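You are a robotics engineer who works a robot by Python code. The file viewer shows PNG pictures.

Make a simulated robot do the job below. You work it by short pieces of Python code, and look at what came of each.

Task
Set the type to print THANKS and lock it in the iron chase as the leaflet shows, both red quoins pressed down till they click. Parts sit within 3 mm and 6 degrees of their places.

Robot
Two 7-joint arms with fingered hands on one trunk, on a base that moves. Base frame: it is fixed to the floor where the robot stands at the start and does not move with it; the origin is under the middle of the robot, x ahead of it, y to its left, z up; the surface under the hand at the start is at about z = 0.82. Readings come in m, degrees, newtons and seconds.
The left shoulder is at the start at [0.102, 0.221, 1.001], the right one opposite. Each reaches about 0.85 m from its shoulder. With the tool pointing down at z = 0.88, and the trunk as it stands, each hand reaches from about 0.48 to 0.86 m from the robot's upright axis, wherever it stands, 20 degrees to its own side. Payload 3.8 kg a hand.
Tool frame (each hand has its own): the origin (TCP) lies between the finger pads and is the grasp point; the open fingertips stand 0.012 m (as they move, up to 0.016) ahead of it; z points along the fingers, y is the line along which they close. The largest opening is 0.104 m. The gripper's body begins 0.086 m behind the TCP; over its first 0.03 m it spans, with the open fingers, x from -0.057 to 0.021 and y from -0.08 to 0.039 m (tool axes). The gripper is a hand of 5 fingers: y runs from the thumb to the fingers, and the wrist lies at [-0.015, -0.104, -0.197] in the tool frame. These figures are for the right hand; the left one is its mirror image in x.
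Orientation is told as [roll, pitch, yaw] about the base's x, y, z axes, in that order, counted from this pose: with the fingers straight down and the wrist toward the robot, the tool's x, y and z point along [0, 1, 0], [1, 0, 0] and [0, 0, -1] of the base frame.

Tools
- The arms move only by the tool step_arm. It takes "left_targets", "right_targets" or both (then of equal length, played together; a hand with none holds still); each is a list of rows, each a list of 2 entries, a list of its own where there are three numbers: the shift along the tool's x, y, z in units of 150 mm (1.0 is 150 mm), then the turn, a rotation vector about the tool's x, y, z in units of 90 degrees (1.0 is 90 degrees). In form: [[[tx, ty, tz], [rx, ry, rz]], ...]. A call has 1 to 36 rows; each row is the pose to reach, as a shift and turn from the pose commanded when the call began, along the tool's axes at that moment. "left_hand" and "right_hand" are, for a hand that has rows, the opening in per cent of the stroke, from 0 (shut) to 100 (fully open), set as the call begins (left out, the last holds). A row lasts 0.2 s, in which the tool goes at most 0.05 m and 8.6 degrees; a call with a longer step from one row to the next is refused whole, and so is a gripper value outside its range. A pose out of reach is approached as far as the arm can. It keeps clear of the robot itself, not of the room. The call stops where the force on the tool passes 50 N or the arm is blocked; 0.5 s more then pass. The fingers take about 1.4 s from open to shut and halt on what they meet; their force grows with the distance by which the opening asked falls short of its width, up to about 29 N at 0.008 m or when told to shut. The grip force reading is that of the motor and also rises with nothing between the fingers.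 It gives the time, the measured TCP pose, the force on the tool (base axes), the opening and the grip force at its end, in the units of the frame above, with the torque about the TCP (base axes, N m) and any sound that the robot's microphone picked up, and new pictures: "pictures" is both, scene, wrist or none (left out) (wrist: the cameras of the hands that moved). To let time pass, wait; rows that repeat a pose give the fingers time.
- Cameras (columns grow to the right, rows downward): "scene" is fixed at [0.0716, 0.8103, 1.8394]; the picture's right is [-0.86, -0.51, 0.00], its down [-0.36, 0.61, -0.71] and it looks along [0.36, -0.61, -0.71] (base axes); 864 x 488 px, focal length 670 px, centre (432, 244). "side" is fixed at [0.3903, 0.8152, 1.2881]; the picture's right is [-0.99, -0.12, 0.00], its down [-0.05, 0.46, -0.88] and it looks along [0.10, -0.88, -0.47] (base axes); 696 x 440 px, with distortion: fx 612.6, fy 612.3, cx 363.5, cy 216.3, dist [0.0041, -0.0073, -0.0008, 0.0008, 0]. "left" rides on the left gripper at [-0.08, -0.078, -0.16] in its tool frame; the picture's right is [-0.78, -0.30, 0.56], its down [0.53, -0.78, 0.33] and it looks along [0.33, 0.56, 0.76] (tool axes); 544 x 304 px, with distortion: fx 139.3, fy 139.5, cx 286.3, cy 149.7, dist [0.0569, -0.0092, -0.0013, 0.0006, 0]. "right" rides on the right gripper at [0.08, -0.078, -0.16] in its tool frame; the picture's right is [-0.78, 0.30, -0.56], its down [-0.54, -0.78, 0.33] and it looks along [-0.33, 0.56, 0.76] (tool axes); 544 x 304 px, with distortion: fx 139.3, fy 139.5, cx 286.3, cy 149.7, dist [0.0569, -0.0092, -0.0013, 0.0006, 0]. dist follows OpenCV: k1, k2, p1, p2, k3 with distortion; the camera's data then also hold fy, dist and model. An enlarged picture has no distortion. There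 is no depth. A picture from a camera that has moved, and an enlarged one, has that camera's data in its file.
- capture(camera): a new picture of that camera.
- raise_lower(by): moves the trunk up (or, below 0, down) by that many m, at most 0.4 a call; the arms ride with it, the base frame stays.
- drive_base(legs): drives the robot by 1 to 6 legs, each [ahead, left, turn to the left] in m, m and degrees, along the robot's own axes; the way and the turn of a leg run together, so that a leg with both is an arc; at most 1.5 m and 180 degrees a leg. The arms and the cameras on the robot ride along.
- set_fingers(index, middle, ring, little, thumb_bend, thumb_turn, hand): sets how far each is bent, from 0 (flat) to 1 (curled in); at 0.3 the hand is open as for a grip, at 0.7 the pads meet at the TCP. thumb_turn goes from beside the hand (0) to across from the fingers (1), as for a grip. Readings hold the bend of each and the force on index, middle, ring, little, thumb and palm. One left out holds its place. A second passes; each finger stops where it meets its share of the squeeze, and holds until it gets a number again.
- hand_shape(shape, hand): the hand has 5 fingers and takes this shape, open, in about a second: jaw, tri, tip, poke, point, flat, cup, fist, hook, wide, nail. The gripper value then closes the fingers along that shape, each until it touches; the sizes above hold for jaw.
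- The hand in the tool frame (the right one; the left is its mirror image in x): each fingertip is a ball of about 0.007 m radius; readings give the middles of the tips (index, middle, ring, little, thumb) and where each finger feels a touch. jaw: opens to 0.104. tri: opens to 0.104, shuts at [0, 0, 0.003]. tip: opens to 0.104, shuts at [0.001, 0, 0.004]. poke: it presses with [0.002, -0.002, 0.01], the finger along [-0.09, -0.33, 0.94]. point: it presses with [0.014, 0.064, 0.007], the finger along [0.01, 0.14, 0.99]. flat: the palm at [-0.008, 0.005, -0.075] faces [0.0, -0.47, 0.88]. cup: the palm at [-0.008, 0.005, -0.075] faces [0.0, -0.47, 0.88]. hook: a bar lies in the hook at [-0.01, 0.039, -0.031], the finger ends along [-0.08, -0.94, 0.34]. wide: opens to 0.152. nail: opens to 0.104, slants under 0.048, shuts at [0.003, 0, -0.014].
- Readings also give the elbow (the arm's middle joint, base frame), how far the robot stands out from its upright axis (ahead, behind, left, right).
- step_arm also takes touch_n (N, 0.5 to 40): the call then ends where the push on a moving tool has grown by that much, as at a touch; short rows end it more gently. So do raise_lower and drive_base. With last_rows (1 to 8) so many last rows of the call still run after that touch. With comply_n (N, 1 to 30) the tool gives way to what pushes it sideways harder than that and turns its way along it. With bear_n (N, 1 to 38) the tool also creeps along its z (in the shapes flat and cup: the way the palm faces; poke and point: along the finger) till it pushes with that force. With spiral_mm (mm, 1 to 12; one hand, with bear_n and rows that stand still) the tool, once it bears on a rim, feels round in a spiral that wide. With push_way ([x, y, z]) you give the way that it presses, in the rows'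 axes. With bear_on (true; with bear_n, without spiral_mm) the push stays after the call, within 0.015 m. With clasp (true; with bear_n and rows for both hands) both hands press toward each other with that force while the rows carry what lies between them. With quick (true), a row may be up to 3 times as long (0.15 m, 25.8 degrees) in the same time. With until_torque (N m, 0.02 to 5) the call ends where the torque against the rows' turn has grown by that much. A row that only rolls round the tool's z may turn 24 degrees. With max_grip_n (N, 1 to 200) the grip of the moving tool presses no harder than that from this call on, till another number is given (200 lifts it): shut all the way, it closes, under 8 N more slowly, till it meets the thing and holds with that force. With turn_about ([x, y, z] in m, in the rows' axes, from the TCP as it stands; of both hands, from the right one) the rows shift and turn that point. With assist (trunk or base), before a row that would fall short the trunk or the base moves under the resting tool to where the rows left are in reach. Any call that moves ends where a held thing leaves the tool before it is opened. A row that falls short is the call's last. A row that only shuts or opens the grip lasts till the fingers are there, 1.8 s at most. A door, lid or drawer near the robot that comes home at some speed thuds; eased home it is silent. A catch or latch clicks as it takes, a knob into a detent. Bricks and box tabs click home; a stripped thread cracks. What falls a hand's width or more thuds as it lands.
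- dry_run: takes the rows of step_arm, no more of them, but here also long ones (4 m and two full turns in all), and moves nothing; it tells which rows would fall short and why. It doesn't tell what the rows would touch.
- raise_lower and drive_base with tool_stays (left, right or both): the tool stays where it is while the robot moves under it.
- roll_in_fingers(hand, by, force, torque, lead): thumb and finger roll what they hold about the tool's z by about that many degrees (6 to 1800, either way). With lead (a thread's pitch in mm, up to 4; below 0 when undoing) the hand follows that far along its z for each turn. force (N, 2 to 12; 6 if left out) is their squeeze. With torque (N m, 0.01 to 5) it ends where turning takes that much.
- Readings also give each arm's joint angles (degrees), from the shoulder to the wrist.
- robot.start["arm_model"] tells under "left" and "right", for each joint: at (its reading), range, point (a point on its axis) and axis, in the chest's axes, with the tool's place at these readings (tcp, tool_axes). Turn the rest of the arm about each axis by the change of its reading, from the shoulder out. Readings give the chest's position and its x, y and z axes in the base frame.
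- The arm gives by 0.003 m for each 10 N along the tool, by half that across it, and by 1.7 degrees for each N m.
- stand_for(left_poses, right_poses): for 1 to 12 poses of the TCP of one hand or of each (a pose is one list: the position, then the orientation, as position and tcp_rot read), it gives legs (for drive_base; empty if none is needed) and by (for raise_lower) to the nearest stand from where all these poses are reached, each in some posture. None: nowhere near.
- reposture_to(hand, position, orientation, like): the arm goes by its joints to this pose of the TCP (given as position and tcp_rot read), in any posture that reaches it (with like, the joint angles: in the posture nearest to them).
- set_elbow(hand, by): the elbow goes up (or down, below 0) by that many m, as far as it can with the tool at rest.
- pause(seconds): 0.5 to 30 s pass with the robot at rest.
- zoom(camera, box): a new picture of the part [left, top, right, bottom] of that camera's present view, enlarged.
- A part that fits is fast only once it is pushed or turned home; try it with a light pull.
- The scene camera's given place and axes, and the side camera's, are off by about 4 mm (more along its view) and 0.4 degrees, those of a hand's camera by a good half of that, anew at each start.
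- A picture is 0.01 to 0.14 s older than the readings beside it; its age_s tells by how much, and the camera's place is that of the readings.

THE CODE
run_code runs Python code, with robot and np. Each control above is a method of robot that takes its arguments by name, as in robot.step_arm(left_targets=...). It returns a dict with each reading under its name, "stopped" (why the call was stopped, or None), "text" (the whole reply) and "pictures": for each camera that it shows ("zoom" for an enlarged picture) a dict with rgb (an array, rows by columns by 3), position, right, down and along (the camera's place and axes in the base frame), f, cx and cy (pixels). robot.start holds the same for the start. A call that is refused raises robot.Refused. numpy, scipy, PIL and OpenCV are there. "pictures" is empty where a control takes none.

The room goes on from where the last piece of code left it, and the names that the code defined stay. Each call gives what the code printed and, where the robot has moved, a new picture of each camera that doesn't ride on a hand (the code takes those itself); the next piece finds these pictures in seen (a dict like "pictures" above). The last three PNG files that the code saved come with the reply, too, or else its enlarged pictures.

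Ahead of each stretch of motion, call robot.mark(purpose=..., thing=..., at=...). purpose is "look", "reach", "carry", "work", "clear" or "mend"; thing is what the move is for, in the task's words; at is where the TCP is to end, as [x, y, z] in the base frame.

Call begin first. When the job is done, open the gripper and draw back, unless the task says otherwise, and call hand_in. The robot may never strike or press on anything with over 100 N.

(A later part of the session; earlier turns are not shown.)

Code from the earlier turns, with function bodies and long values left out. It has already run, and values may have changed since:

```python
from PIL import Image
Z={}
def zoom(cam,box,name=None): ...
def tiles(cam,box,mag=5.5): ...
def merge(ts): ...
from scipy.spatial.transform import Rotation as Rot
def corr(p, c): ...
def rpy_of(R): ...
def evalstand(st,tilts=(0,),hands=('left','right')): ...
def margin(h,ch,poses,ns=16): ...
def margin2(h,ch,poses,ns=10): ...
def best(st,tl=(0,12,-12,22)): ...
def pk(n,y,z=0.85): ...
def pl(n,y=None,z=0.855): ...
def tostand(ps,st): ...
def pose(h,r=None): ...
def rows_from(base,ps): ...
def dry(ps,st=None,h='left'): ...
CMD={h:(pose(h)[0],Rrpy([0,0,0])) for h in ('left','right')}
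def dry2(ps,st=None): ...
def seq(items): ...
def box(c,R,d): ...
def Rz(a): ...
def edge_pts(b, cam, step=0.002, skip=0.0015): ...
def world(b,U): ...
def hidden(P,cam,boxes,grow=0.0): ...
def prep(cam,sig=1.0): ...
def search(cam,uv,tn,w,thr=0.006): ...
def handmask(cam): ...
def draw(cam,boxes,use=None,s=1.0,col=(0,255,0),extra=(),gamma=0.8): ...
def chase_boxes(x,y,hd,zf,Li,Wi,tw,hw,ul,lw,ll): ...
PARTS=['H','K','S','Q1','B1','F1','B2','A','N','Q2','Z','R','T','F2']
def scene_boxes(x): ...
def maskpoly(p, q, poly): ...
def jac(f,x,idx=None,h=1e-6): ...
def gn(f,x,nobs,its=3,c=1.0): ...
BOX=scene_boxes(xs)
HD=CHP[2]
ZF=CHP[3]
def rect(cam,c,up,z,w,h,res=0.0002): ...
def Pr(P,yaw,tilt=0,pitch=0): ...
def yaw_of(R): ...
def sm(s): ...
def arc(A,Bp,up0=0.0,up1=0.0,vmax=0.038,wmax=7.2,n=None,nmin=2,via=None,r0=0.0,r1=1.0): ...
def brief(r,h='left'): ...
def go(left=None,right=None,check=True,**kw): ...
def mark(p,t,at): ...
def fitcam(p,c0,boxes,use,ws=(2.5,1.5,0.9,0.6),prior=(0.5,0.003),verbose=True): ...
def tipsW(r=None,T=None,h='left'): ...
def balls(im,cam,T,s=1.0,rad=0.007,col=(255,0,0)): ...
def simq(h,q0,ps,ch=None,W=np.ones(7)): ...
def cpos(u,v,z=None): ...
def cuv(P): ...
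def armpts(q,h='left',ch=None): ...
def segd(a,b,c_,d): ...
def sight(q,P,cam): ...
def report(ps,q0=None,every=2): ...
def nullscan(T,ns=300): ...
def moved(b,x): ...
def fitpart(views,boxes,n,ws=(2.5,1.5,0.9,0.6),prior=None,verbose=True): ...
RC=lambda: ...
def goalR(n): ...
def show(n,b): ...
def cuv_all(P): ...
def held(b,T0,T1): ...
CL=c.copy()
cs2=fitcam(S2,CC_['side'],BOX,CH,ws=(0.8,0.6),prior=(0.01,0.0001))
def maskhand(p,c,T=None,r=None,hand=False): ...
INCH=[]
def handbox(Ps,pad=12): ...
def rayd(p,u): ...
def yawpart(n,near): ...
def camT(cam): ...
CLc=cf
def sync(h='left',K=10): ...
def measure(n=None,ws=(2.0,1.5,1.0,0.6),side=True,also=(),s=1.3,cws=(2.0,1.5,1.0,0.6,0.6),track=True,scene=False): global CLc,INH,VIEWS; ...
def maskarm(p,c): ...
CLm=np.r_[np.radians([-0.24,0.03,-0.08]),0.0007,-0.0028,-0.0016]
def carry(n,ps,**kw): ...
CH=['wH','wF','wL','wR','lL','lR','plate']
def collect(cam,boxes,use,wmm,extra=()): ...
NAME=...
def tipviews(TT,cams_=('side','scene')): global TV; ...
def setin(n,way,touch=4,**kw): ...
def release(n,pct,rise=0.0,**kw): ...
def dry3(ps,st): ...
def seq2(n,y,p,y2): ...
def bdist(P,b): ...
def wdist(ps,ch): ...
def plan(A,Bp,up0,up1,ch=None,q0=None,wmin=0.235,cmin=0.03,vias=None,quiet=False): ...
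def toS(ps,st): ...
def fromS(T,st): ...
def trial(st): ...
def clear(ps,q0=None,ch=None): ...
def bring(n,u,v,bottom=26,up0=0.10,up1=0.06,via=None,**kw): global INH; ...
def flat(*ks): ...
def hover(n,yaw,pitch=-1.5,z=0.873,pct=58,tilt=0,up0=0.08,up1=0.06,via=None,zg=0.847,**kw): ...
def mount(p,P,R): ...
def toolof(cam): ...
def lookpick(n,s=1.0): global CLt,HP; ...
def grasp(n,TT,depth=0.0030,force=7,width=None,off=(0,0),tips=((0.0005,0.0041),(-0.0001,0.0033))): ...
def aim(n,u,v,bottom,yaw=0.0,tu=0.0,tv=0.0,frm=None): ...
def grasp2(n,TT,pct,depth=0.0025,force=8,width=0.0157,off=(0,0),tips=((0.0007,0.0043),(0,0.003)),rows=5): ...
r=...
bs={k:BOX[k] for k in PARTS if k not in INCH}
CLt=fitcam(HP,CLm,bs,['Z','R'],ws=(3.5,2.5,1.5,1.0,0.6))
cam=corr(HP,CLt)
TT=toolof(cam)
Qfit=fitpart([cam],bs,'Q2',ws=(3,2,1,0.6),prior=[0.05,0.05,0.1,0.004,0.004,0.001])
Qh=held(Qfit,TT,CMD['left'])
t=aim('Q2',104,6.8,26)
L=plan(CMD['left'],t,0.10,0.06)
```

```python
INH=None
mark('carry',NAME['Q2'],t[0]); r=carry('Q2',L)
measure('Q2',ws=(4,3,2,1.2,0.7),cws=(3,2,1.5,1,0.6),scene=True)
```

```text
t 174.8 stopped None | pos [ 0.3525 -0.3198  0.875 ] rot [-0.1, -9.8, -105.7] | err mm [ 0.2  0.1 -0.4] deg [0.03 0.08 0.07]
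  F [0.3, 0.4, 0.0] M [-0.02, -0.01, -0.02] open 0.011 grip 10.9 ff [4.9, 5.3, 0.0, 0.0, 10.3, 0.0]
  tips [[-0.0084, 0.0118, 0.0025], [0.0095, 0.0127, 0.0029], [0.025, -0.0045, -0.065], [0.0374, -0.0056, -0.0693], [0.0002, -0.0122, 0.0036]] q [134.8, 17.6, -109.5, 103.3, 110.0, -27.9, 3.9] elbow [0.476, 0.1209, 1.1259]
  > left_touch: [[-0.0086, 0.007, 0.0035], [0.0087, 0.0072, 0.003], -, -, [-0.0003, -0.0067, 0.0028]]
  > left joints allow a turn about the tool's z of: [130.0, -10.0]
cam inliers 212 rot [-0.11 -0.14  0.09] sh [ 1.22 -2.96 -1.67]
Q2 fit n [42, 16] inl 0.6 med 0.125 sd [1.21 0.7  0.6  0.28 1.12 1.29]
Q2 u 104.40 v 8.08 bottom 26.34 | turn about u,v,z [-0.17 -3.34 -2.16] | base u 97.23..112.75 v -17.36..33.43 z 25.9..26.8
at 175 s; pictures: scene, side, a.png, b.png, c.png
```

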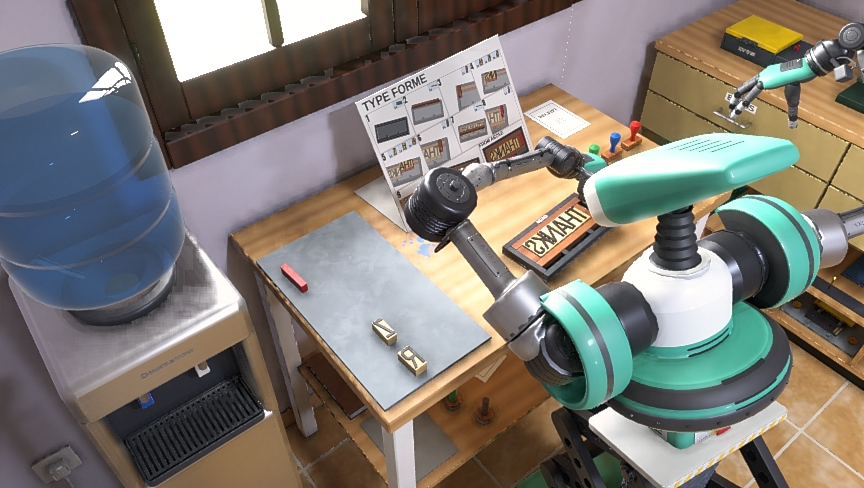

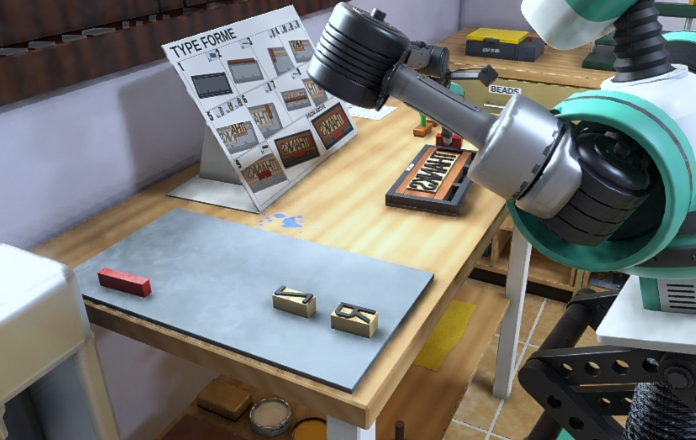

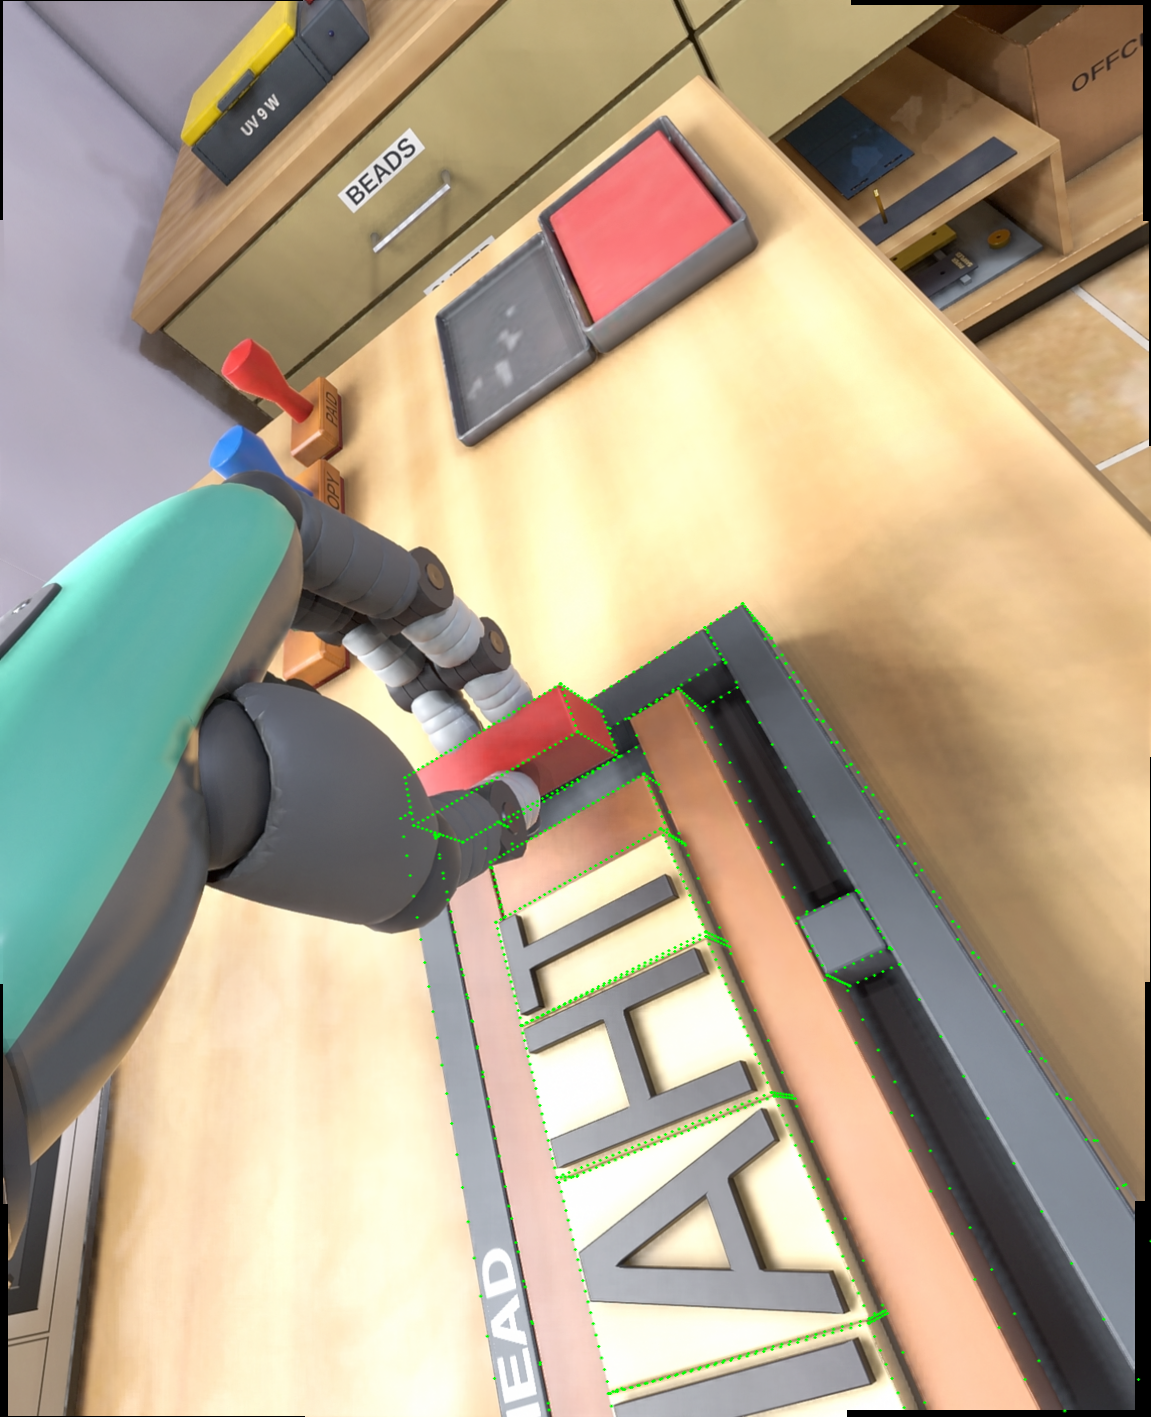

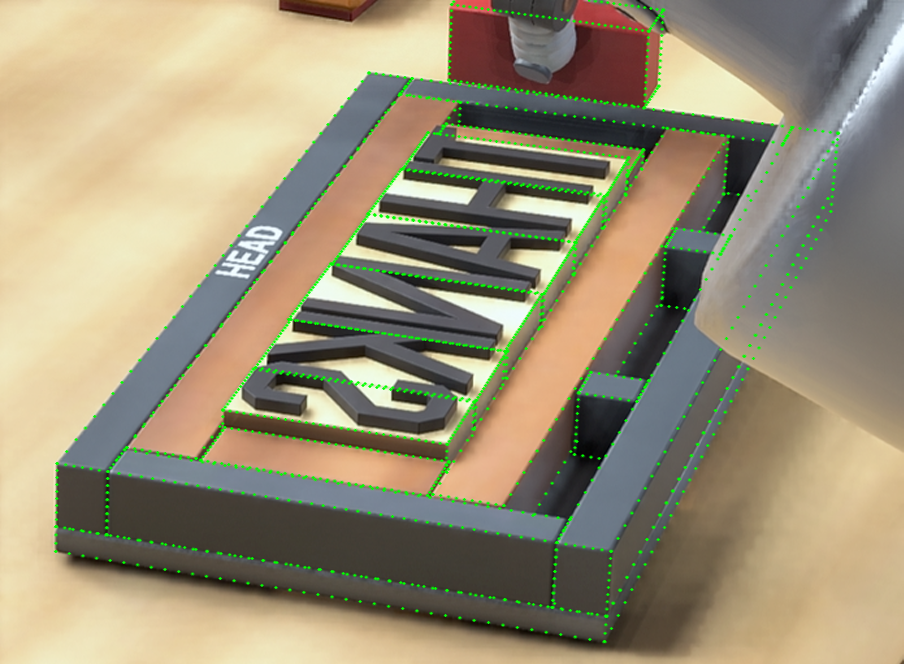

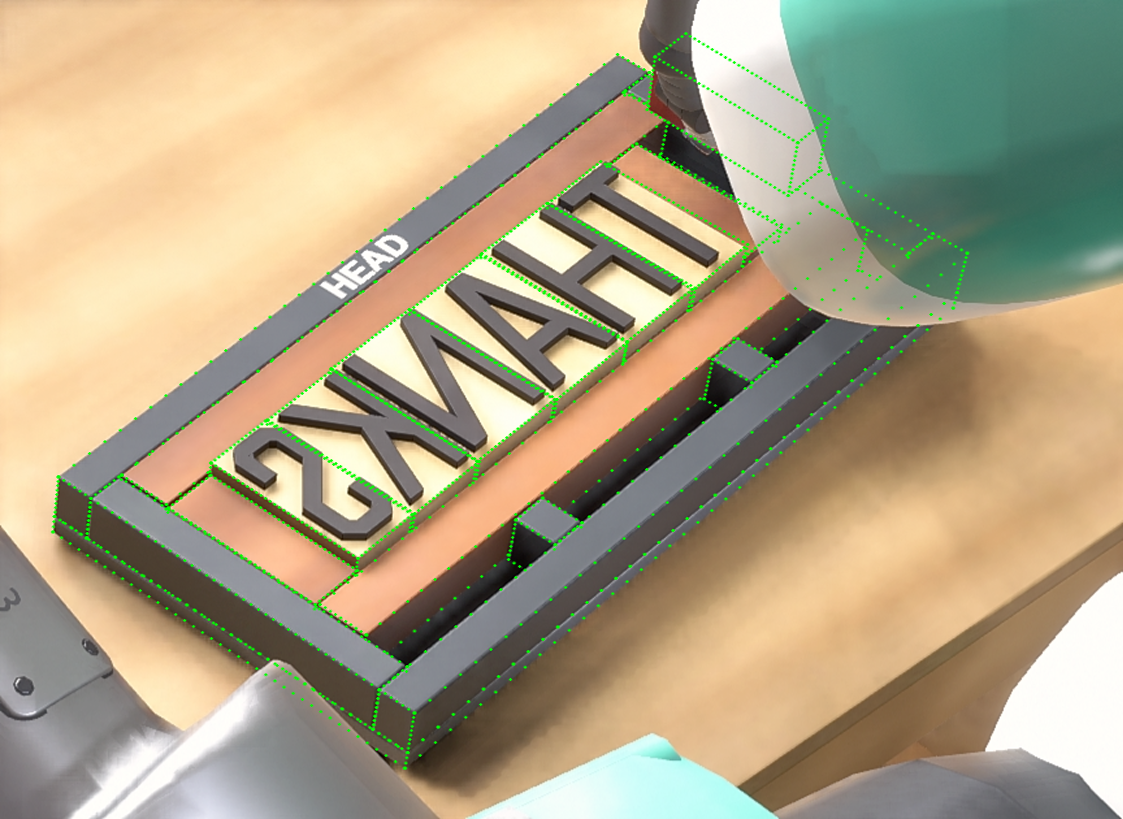

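```python
bs={k:BOX[k] for k in CH+INCH+['Q2']}
Hh=merge(tiles('left',handbox([cpos(u,v,z) for u in (70,125) for v in (-45,45) for z in (ZF+0.01,ZF+0.045)],2),9)); prep(Hh)
cam=corr(Hh,CLc); a=draw(cam,bs,s=1.0); Image.fromarray(a).save('a.png')
Ss=merge(tiles('side',[425,122,475,160],12)); prep(Ss); Image.fromarray(draw(corr(Ss,cs2),bs,s=1.5)).save('b.png')
```

```text
at 175 s; pictures: a.png, b.png
```

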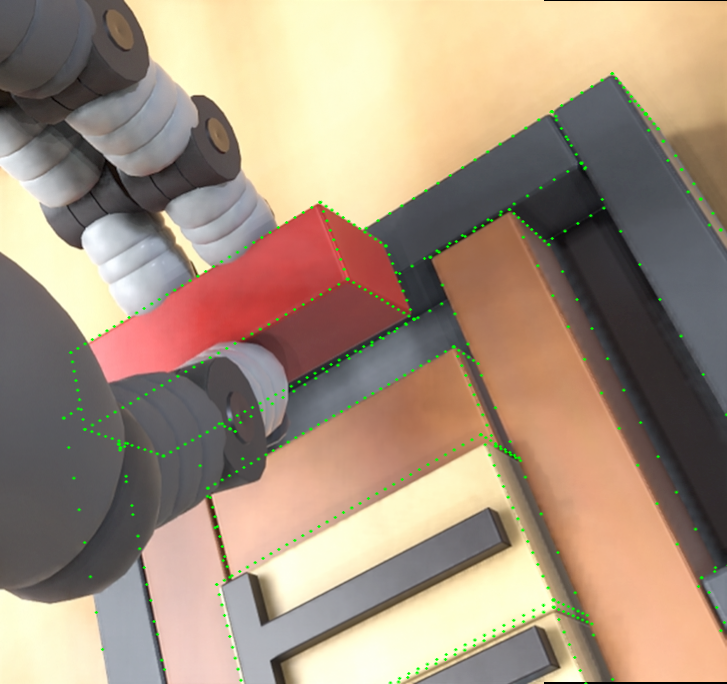

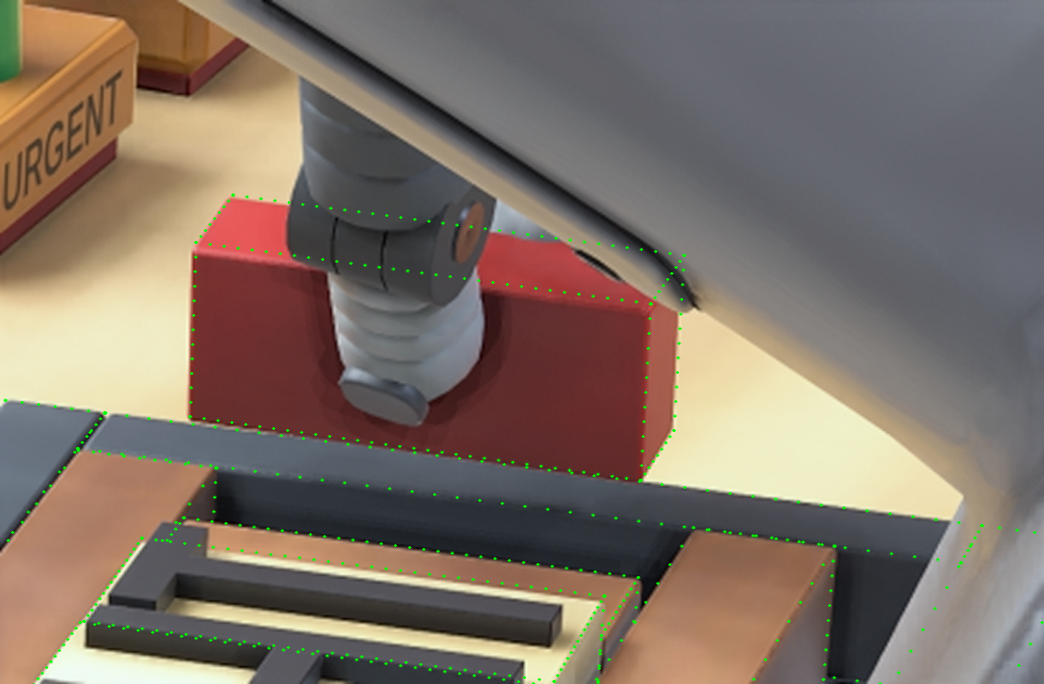

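```python
BOX['T']=box(cpos(65.1,7.44,ZF+0.0099),Rz(HD+0.85),BOX['T'][2])
maskhand(Hh,CL,hand=True); maskhand(Ss,cs2)
Vq=[corr(Hh,CLc),corr(Ss,cs2)]
b=fitpart(Vq,{k:BOX[k] for k in CH+INCH+['Q2']},'Q2',ws=(1.5,1.0,0.6),prior=[0.05,0.05,0.1,0.003,0.003,0.002]); show('Q2',b)
if np.linalg.norm(b[0]-BOX['Q2'][0])<0.0012:
    BOX['Q2']=b; INH=('Q2',INH[1],b)
    r=setin('Q2',[(104.2,7.0,22),(104.2,6.8,17),(104.3,6.8,12.5),(104.6,7.4,9.0)],touch=3)
```

```text
Q2 fit n [42, 54] inl 0.81 med 0.079 sd [0.87 0.49 0.51 0.09 0.3  0.23]
Q2 u 105.04 v 8.47 bottom 25.64 | turn about u,v,z [ 0.03 -4.99 -1.55] | base u 98.45..113.41 v -16.87..33.79 z 25.0..26.3
t 176.0 stopped None | pos [ 0.3512 -0.3207  0.859 ] rot [-0.3, -4.7, -104.4] | err mm [ 0.1 -0.5  0.1] deg [ 0.16  0.15 -0.2 ]
  F [0.4, -0.4, -0.6] M [0.02, -0.01, -0.01] open 0.011 grip 10.7 ff [4.9, 5.4, 0.0, 0.0, 10.3, 0.0]
  tips [[-0.0084, 0.0118, 0.0025], [0.0095, 0.0127, 0.0029], [0.025, -0.0045, -0.065], [0.0374, -0.0056, -0.0693], [0.0022, -0.0121, 0.0033]] q [135.1, 13.9, -110.5, 100.8, 109.9, -31.5, 6.3] elbow [0.469, 0.1038, 1.127]
  > left_touch: [[-0.0086, 0.0072, 0.0025], [0.0092, 0.0071, 0.0034], -, -, [0.0008, -0.0062, 0.0022]]
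  > left joints allow a turn about the tool's z of: [110.0, -50.0]
cam inliers 214 rot [-0.57 -0.1   0.3 ] sh [ 2.1  -3.92 -0.52]
Q2 u 106.08 v 7.08 bottom 8.79 | turn about u,v,z [ 0.13  0.38 -0.23] | base u 99.08..112.94 v -18.08..32.29 z 8.7..8.9
Q2 fit n [37, 8] inl 0.78 med 0.061 sd [1.47 0.8  0.7  0.21 0.5  0.62]
Q2 u 106.19 v 7.09 bottom 8.94 | turn about u,v,z [ 0.02 -0.23 -0.37] | base u 99.24..113.22 v -18.11..32.30 z 8.9..9.0
at 176 s; pictures: scene, side, a.png, b.png
```

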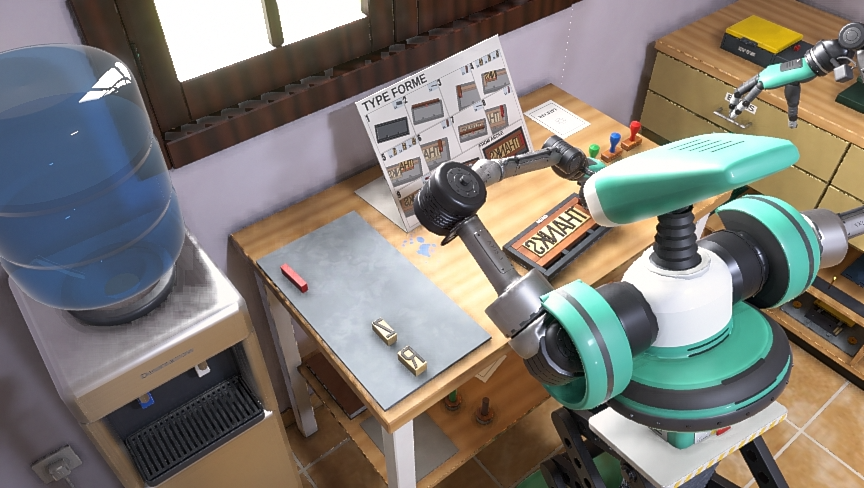

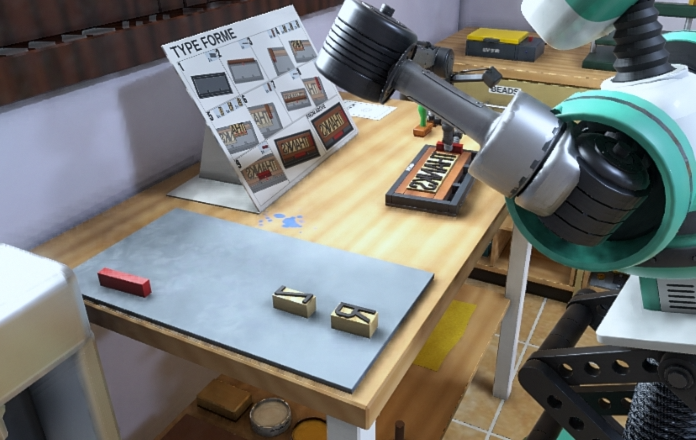

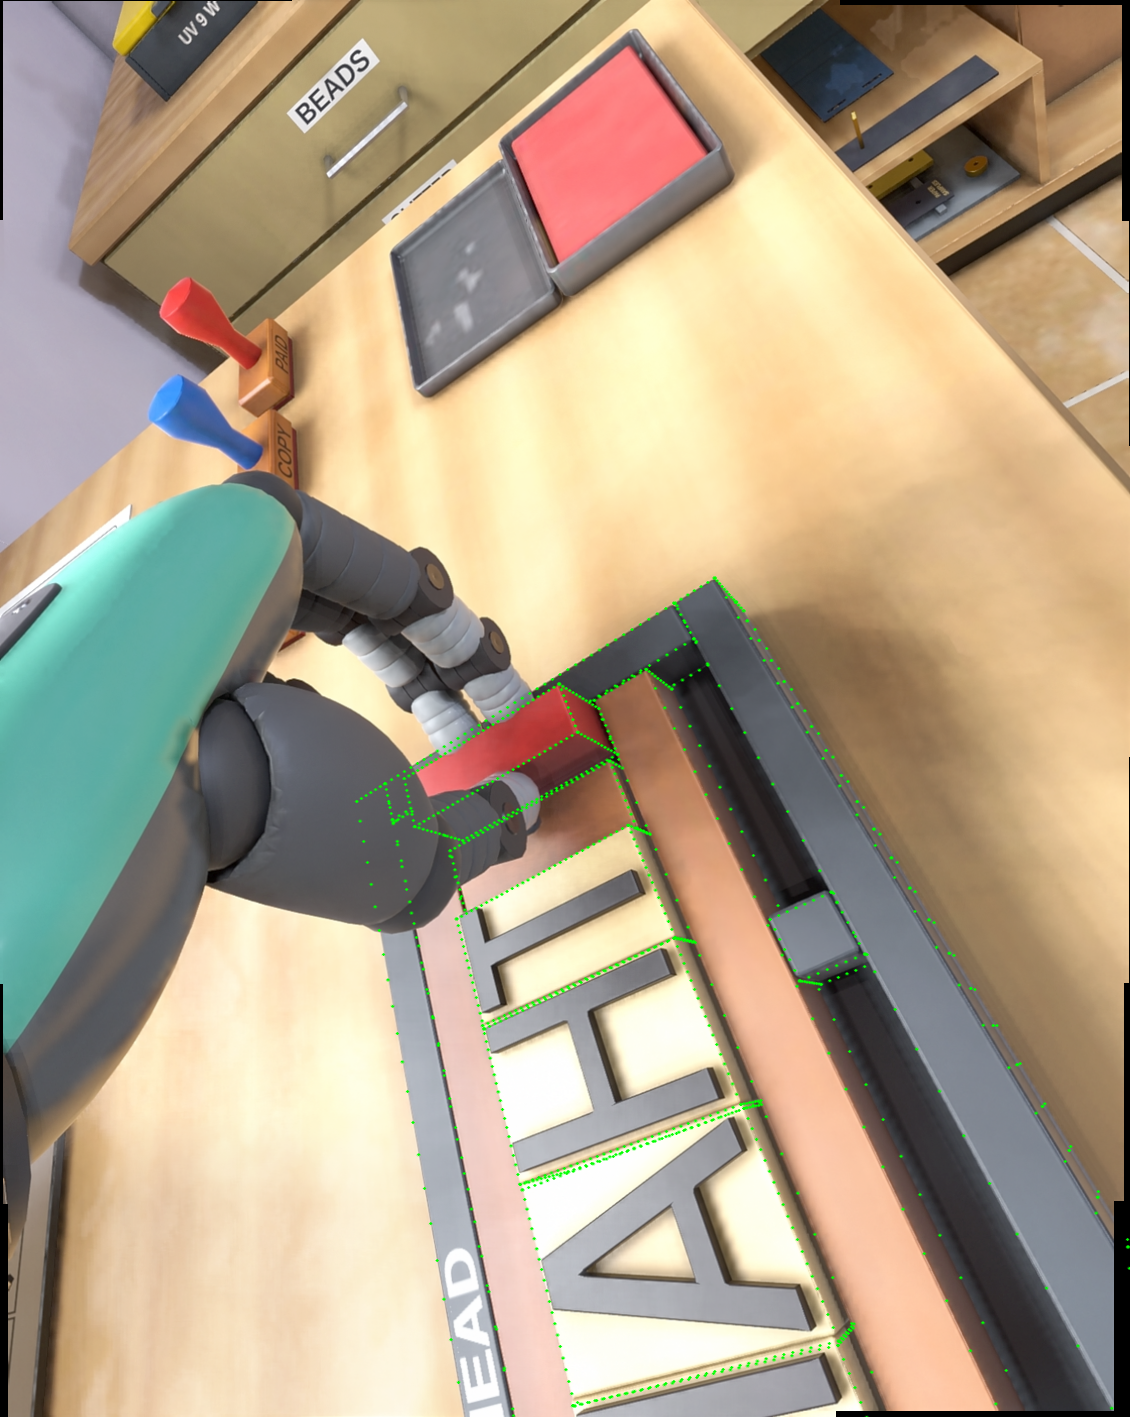

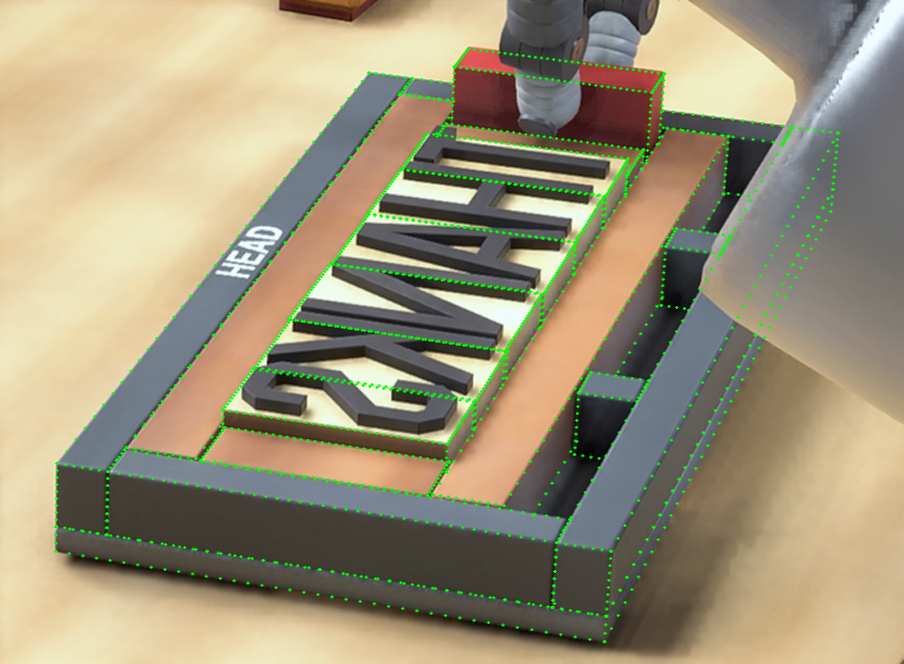

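```python
mark('clear',NAME['Q2'],CMD['left'][0]); r=go([CMD['left']],left_hand=18)
b=BOX['Q2']; BOX['Q2']=box(cpos(105,7.1,ZF+0.0103+0.001),Rz(HD),b[2]); INH=None
measure('Q2',ws=(4,3,2,1.2,0.7),track=False)
Ss=merge(tiles('side',[425,125,475,163],12)); prep(Ss); Image.fromarray(draw(corr(Ss,cs2),{k:BOX[k] for k in CH+INCH+['Q2']},s=1.5)).save('c.png')
```

```text
t 177.3 stopped None | pos [ 0.3514 -0.3206  0.8595] rot [-0.3, -4.7, -104.4] | err mm [ 0.3 -0.4  0.6] deg [ 0.16  0.15 -0.2 ]
  F [0.0, 0.2, 1.0] M [-0.04, 0.02, 0.0] open 0.0175 grip 0.0 ff [0.1, 0.1, 0.1, 0.0, 0.0, 0.0]
  tips [[-0.009, 0.016, 0.0044], [0.0078, 0.0158, 0.0042], [0.0248, -0.007, -0.0595], [0.0368, -0.0087, -0.0636], [0.0003, -0.0171, 0.003]] q [135.2, 14.0, -110.5, 100.8, 109.9, -31.5, 6.3] elbow [0.4676, 0.104, 1.1299]
  > left joints allow a turn about the tool's z of: [110.0, -50.0]
cam inliers 225 rot [-0.27 -0.05  0.12] sh [ 1.65 -2.7  -1.79]
Q2 fit n [48, 16] inl 0.88 med 0.038 sd [1.07 0.93 0.6  0.26 0.32 0.4 ]
Q2 u 105.22 v 7.36 bottom 0.80 | turn about u,v,z [ 0.28 -0.65  1.07] | base u 98.04..112.63 v -17.87..32.69 z 0.6..1.0
at 177 s; pictures: scene, side, a.png, b.png, c.png
```

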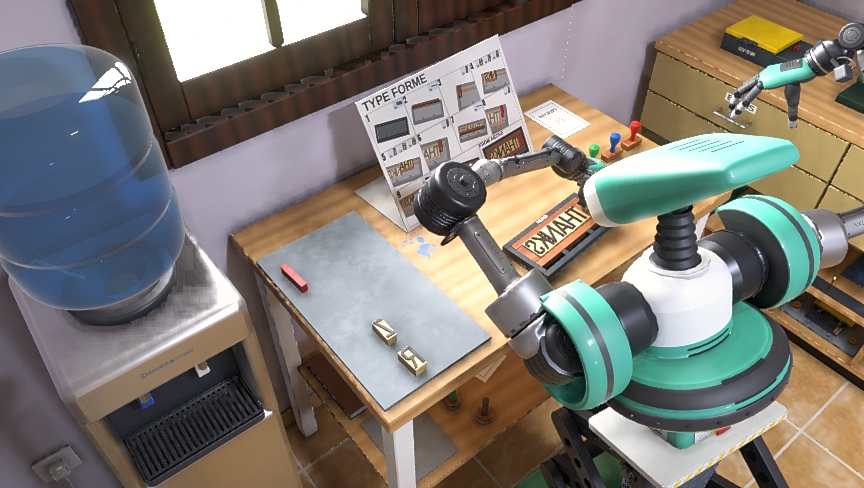

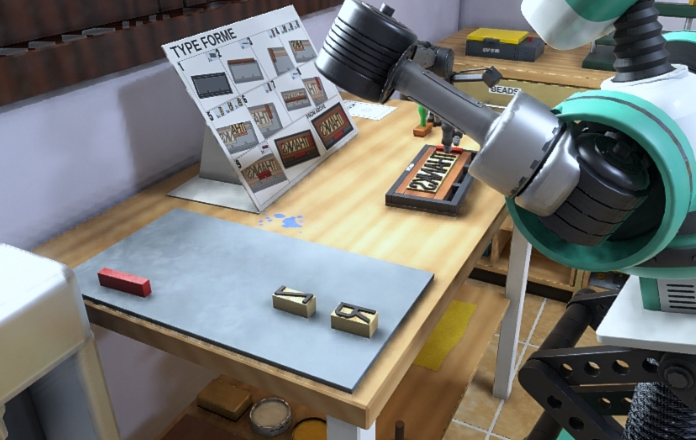

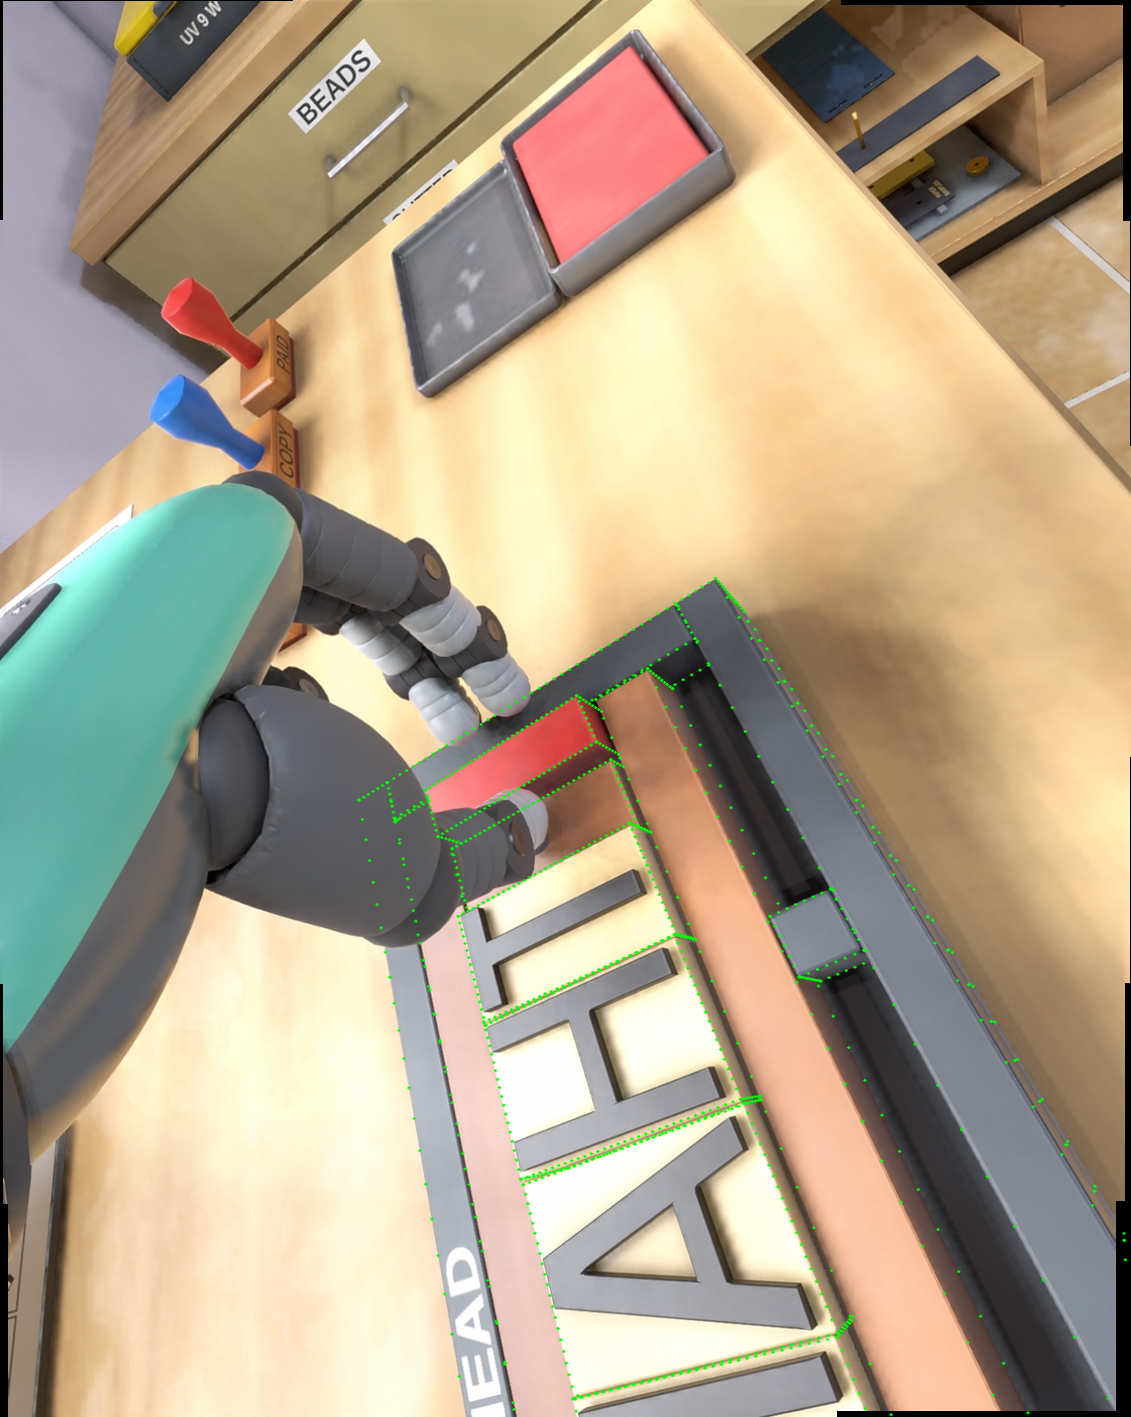

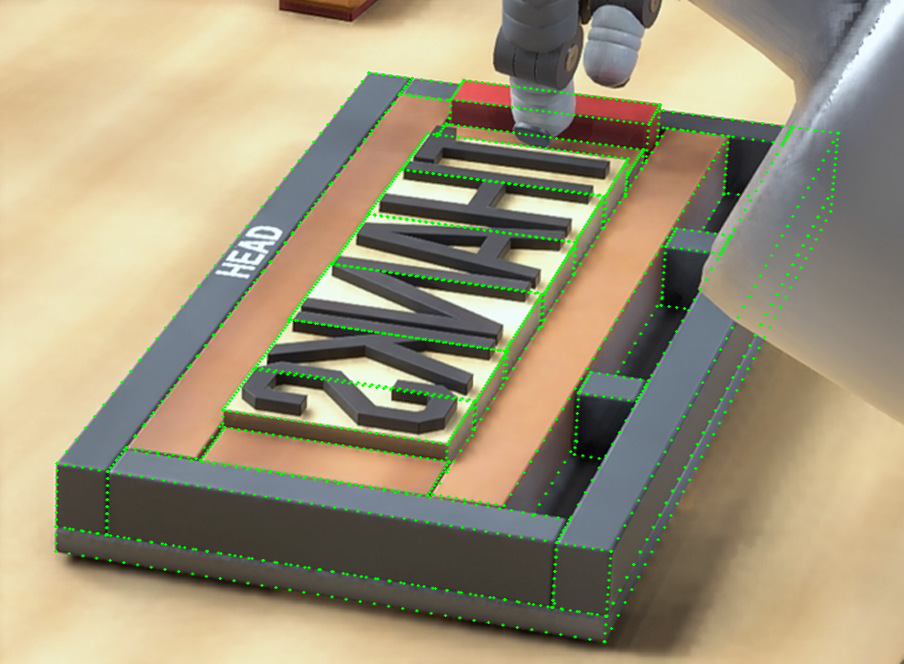

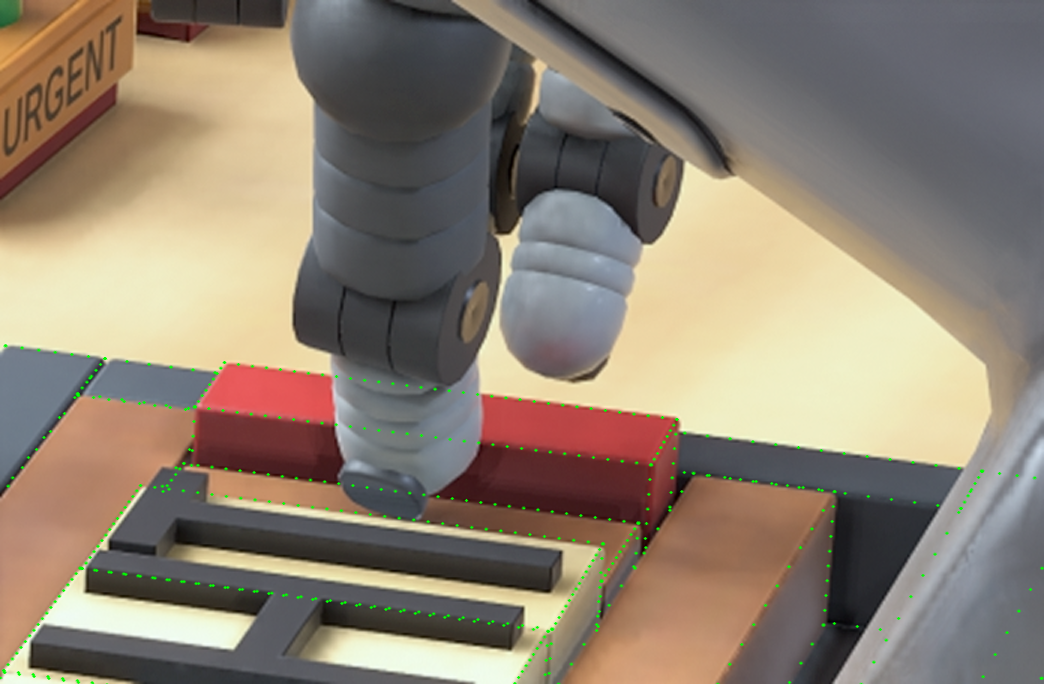

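```python
print(list(Z.keys()))
p=zoom('side',[215,95,365,195],'a')
print(r['text'])
```

```text
['s1', 's2', 's3', 'c1', 'c2', 'l1', 'a', 'b', 'c']
t: 177.3
left_position: [0.3514, -0.3206, 0.8595]
left_tcp_rot: [-0.3, -4.7, -104.4]
left_wrist_force: [0.0, 0.2, 1.0]
left_mean force: [0.13, -0.07, 0.24]
left_moment: [-0.04, 0.02, 0.0]
left_opening: 0.0175
left_gripper_force: 0.0
left_shape: tri
left_bend: [0.63, 0.63, 0.98, 0.98, 0.64, 1.0]
left_finger forces: [0.1, 0.1, 0.1, 0.0, 0.0, 0.0]
left_fingertips: [[-0.009, 0.016, 0.0044], [0.0078, 0.0158, 0.0042], [0.0248, -0.007, -0.0595], [0.0368, -0.0087, -0.0636], [0.0003, -0.0171, 0.003]]
left_joint angles: [135.2, 14.0, -110.5, 100.8, 109.9, -31.5, 6.3]
left_elbow: [0.4676, 0.104, 1.1299]
right_position: [0.0888, -0.561, 1.0286]
right_tcp_rot: [-0.1, 0.0, 10.2]
right_wrist_force: [0.1, 0.0, 0.1]
right_mean force: [-0.15, -0.14, 0.07]
right_moment: [0.0, -0.03, 0.01]
right_opening: 0.1039
right_gripper_force: 0.1
right_shape: jaw
right_bend: [0.3, 0.3, 0.3, 0.3, 0.3, 0.97]
right_finger forces: [0.1, 0.1, 0.0, 0.1, 0.0, 0.0]
right_fingertips: [[0.0062, 0.0576, 0.0031], [-0.0104, 0.0591, 0.004], [-0.0275, 0.0591, -0.0002], [-0.0424, 0.0566, -0.0197], [0.0007, -0.0588, 0.0022]]
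right_joint angles: [106.8, 107.3, -51.5, 96.1, 122.5, -99.2, -37.9]
right_elbow: [-0.1961, -0.4069, 1.0297]
left joints allow a turn about the tool's z of: [110.0, -50.0]
trunk travel left (down, up): [-0.104, 0.352]
robot x, y, heading: [0.0209, 0.0485, -29.3]
stands out: [0.533, 0.37, 0.33, 0.628]
chest position: [0.0772, 0.0205, 1.0214]
chest axes: [[0.826, -0.4677, -0.3145], [0.4928, 0.8701, 0.0002], [0.2736, -0.1551, 0.9492]]
at 177 s; pictures: a.png
```

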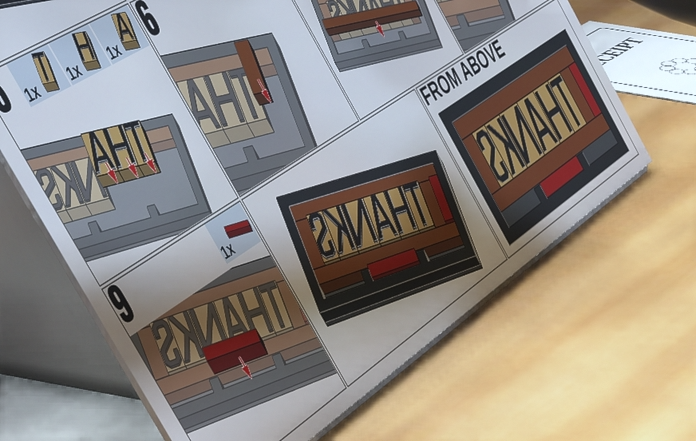

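```python
Pt,Rt=toolof(VIEWS[0]); Pc,Rc=CMD['left']; print('true-cmd',((Pt-Pc)*1000).round(1))
ct=np.array([0.0003,-0.019,0.011]); print('thumb now',cuv(Pt+Rt@ct).round(1))
def at(u,v,z,ct=ct): return (Pc+cpos(u,v,ZF+z/1000)-(Pt+Rt@ct),Rc)
u0,v0,z0=cuv(Pt+Rt@ct)
ps=[at(u0+0.5,v0,z0+4),at(u0+5,v0,26.5),at(100,7.4,27),at(104.8,7.4,25.5),at(105,7.4,23.5)]
mark('reach',NAME['Q2'],ps[-1][0]); r=go(ps,max_grip_n=200)
ps=[at(105,7.4,z) for z in (21,19.5,18,16.5,15,13.5,12,10.5)]
mark('work',NAME['Q2'],at(105,7.4,20)[0]); r=go(ps,touch_n=15)
print(r['text'][-600:])
Ss=merge(tiles('side',[425,125,475,163],12)); prep(Ss); Image.fromarray(draw(corr(Ss,cs2),{k:BOX[k] for k in CH+INCH+['Q2']},s=1.5)).save('c.png')
```

```text
true-cmd [ 0.3 -1.6 -0.1]
thumb now [87.7  5.9 18.2]
t 178.6 stopped None | pos [ 0.3479 -0.3367  0.8639] rot [-0.3, -4.7, -104.3] | err mm [-0.4  0.7 -0.3] deg [ 0.16  0.15 -0.1 ]
  F [0.4, 0.3, 1.1] M [-0.03, -0.03, 0.0] open 0.0183 grip 0.0 ff [0.0, 0.0, 0.1, 0.0, 0.5, 0.0]
  tips [[-0.009, 0.017, 0.0034], [0.0078, 0.0158, 0.0042], [0.0251, -0.0067, -0.0563], [0.0357, -0.0086, -0.0624], [0.0003, -0.0171, 0.003]] q [134.0, 11.1, -108.9, 96.9, 110.6, -33.1, 5.8] elbow [0.4634, 0.0872, 1.126]
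  > left_touch: [-, -, -, -, [-0.0029, -0.0193, 0.0119]]
  > left joints allow a turn about the tool's z of: [100.0, -50.0]
t 180.6 stopped stopped in row 7 (left hand): the force on the tool changed by as much as was asked; the commanded pose now lies on the row's line, as far along as the tool got | pos [ 0.3488 -0.3377  0.864 ] rot [-0.2, -4.6, -104.4] | err mm [ 0.5 -0.3 12.8] deg [ 0.23  0.03 -0.19]
  F [0.2, -0.6, 3.3] M [0.05, -0.03, -0.02] open 0.0187 grip 0.0 ff [0.1, 0.0, 0.1, 0.0, 3.0, 0.0]
  tips [[-0.009, 0.017, 0.0034], [0.0078, 0.0158, 0.0042], [0.0251, -0.0067, -0.0563], [0.0357, -0.0086, -0.0624], [-0.0012, -0.0189, 0.0031]] q [133.6, 11.1, -108.6, 96.7, 110.1, -33.4, 5.8] elbow [0.4663, 0.0875, 1.1242]
  > left_touch: [-, -, -, -, [-0.004, -0.022, 0.0118]]
  > left joints allow a turn about the tool's z of: [90.0, -60.0]
  > heard: snap
  > stopped in row 7 (left hand): the force on the tool changed by as much as was asked; the commanded pose now lies on the row's line, as far along as the tool got
oint angles: [106.8, 107.3, -51.4, 96.1, 122.5, -99.3, -37.9]
right_elbow: [-0.1958, -0.4062, 1.0275]
left joints allow a turn about the tool's z of: [90.0, -60.0]
trunk travel left (down, up): [-0.106, 0.35]
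robot x, y, heading: [0.0209, 0.0484, -29.3]
stands out: [0.539, 0.37, 0.33, 0.628]
chest position: [0.0771, 0.0205, 1.0212]
chest axes: [[0.8259, -0.4679, -0.3146], [0.4929, 0.8701, 0.0001], [0.2737, -0.1551, 0.9492]]
heard: snap
stopped in row 7 (left hand): the force on the tool changed by as much as was asked; the commanded pose now lies on the row's line, as far along as the tool got
at 181 s; pictures: scene, side, c.png
```

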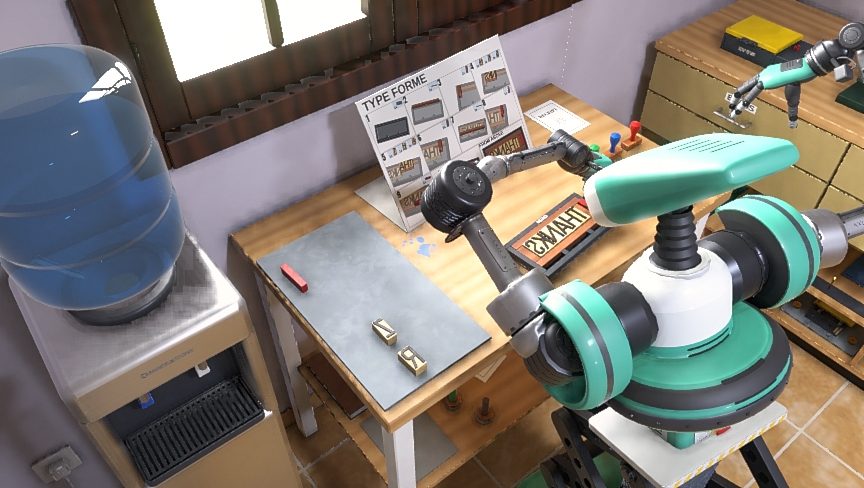

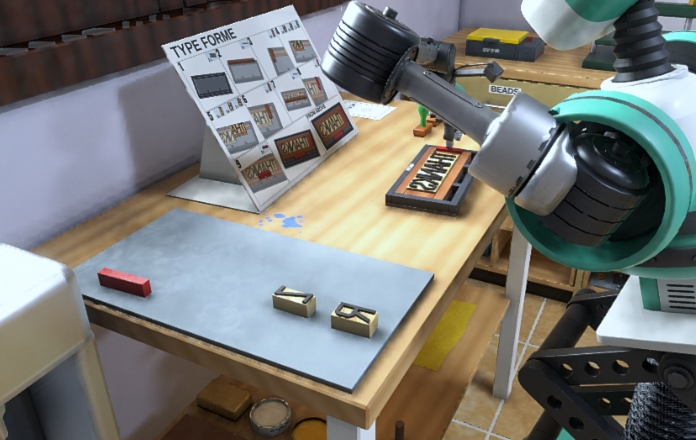

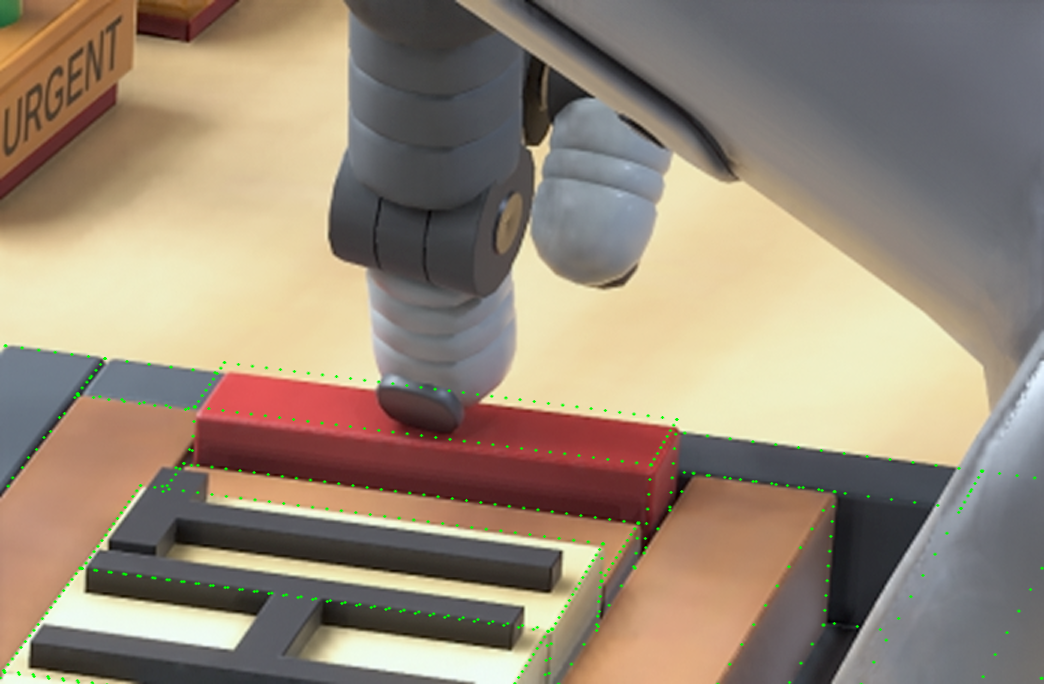

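```python
CMD['left']=sync()
print(CMD['left'][0])
INH=None
measure('Q2',ws=(2,1.2,0.7),track=False)
bs={k:BOX[k] for k in CH+INCH+['Q2']}
maskhand(Ss,cs2); b=fitpart([VIEWS[0],corr(Ss,cs2)],bs,'Q2',ws=(1.5,1.0,0.6),prior=[0.05,0.05,0.1,0.003,0.003,0.002]); show('Q2',b); BOX['Q2']=b
Image.fromarray(draw(corr(Ss,cs2),{k:BOX[k] for k in CH+INCH+['Q2']},s=1.5)).save('c.png')
```

```text
sync: shift [-0.27 -0.27 11.11] turn [ 0.09  0.05 -0.01] rms 1.01 tip dev 0.0007
[ 0.348  -0.3377  0.8623]
cam inliers 209 rot [-0.37  0.02  0.04] sh [ 0.57 -3.1  -1.66]
Q2 fit n [37, 19] inl 0.82 med 0.076 sd [1.06 0.97 0.84 0.25 0.39 0.34]
Q2 u 105.51 v 7.41 bottom -0.39 | turn about u,v,z [ 0.42 -1.15  0.79] | base u 98.54..112.89 v -17.77..32.73 z -0.7..-0.1
Q2 fit n [37, 52] inl 0.81 med 0.056 sd [0.7  0.49 0.8  0.17 0.27 0.14]
Q2 u 105.48 v 7.13 bottom -0.34 | turn about u,v,z [ 0.34 -1.46  1.02] | base u 98.46..113.01 v -18.08..32.47 z -0.7..-0.0
at 181 s; pictures: scene, side, a.png, b.png, c.png
```

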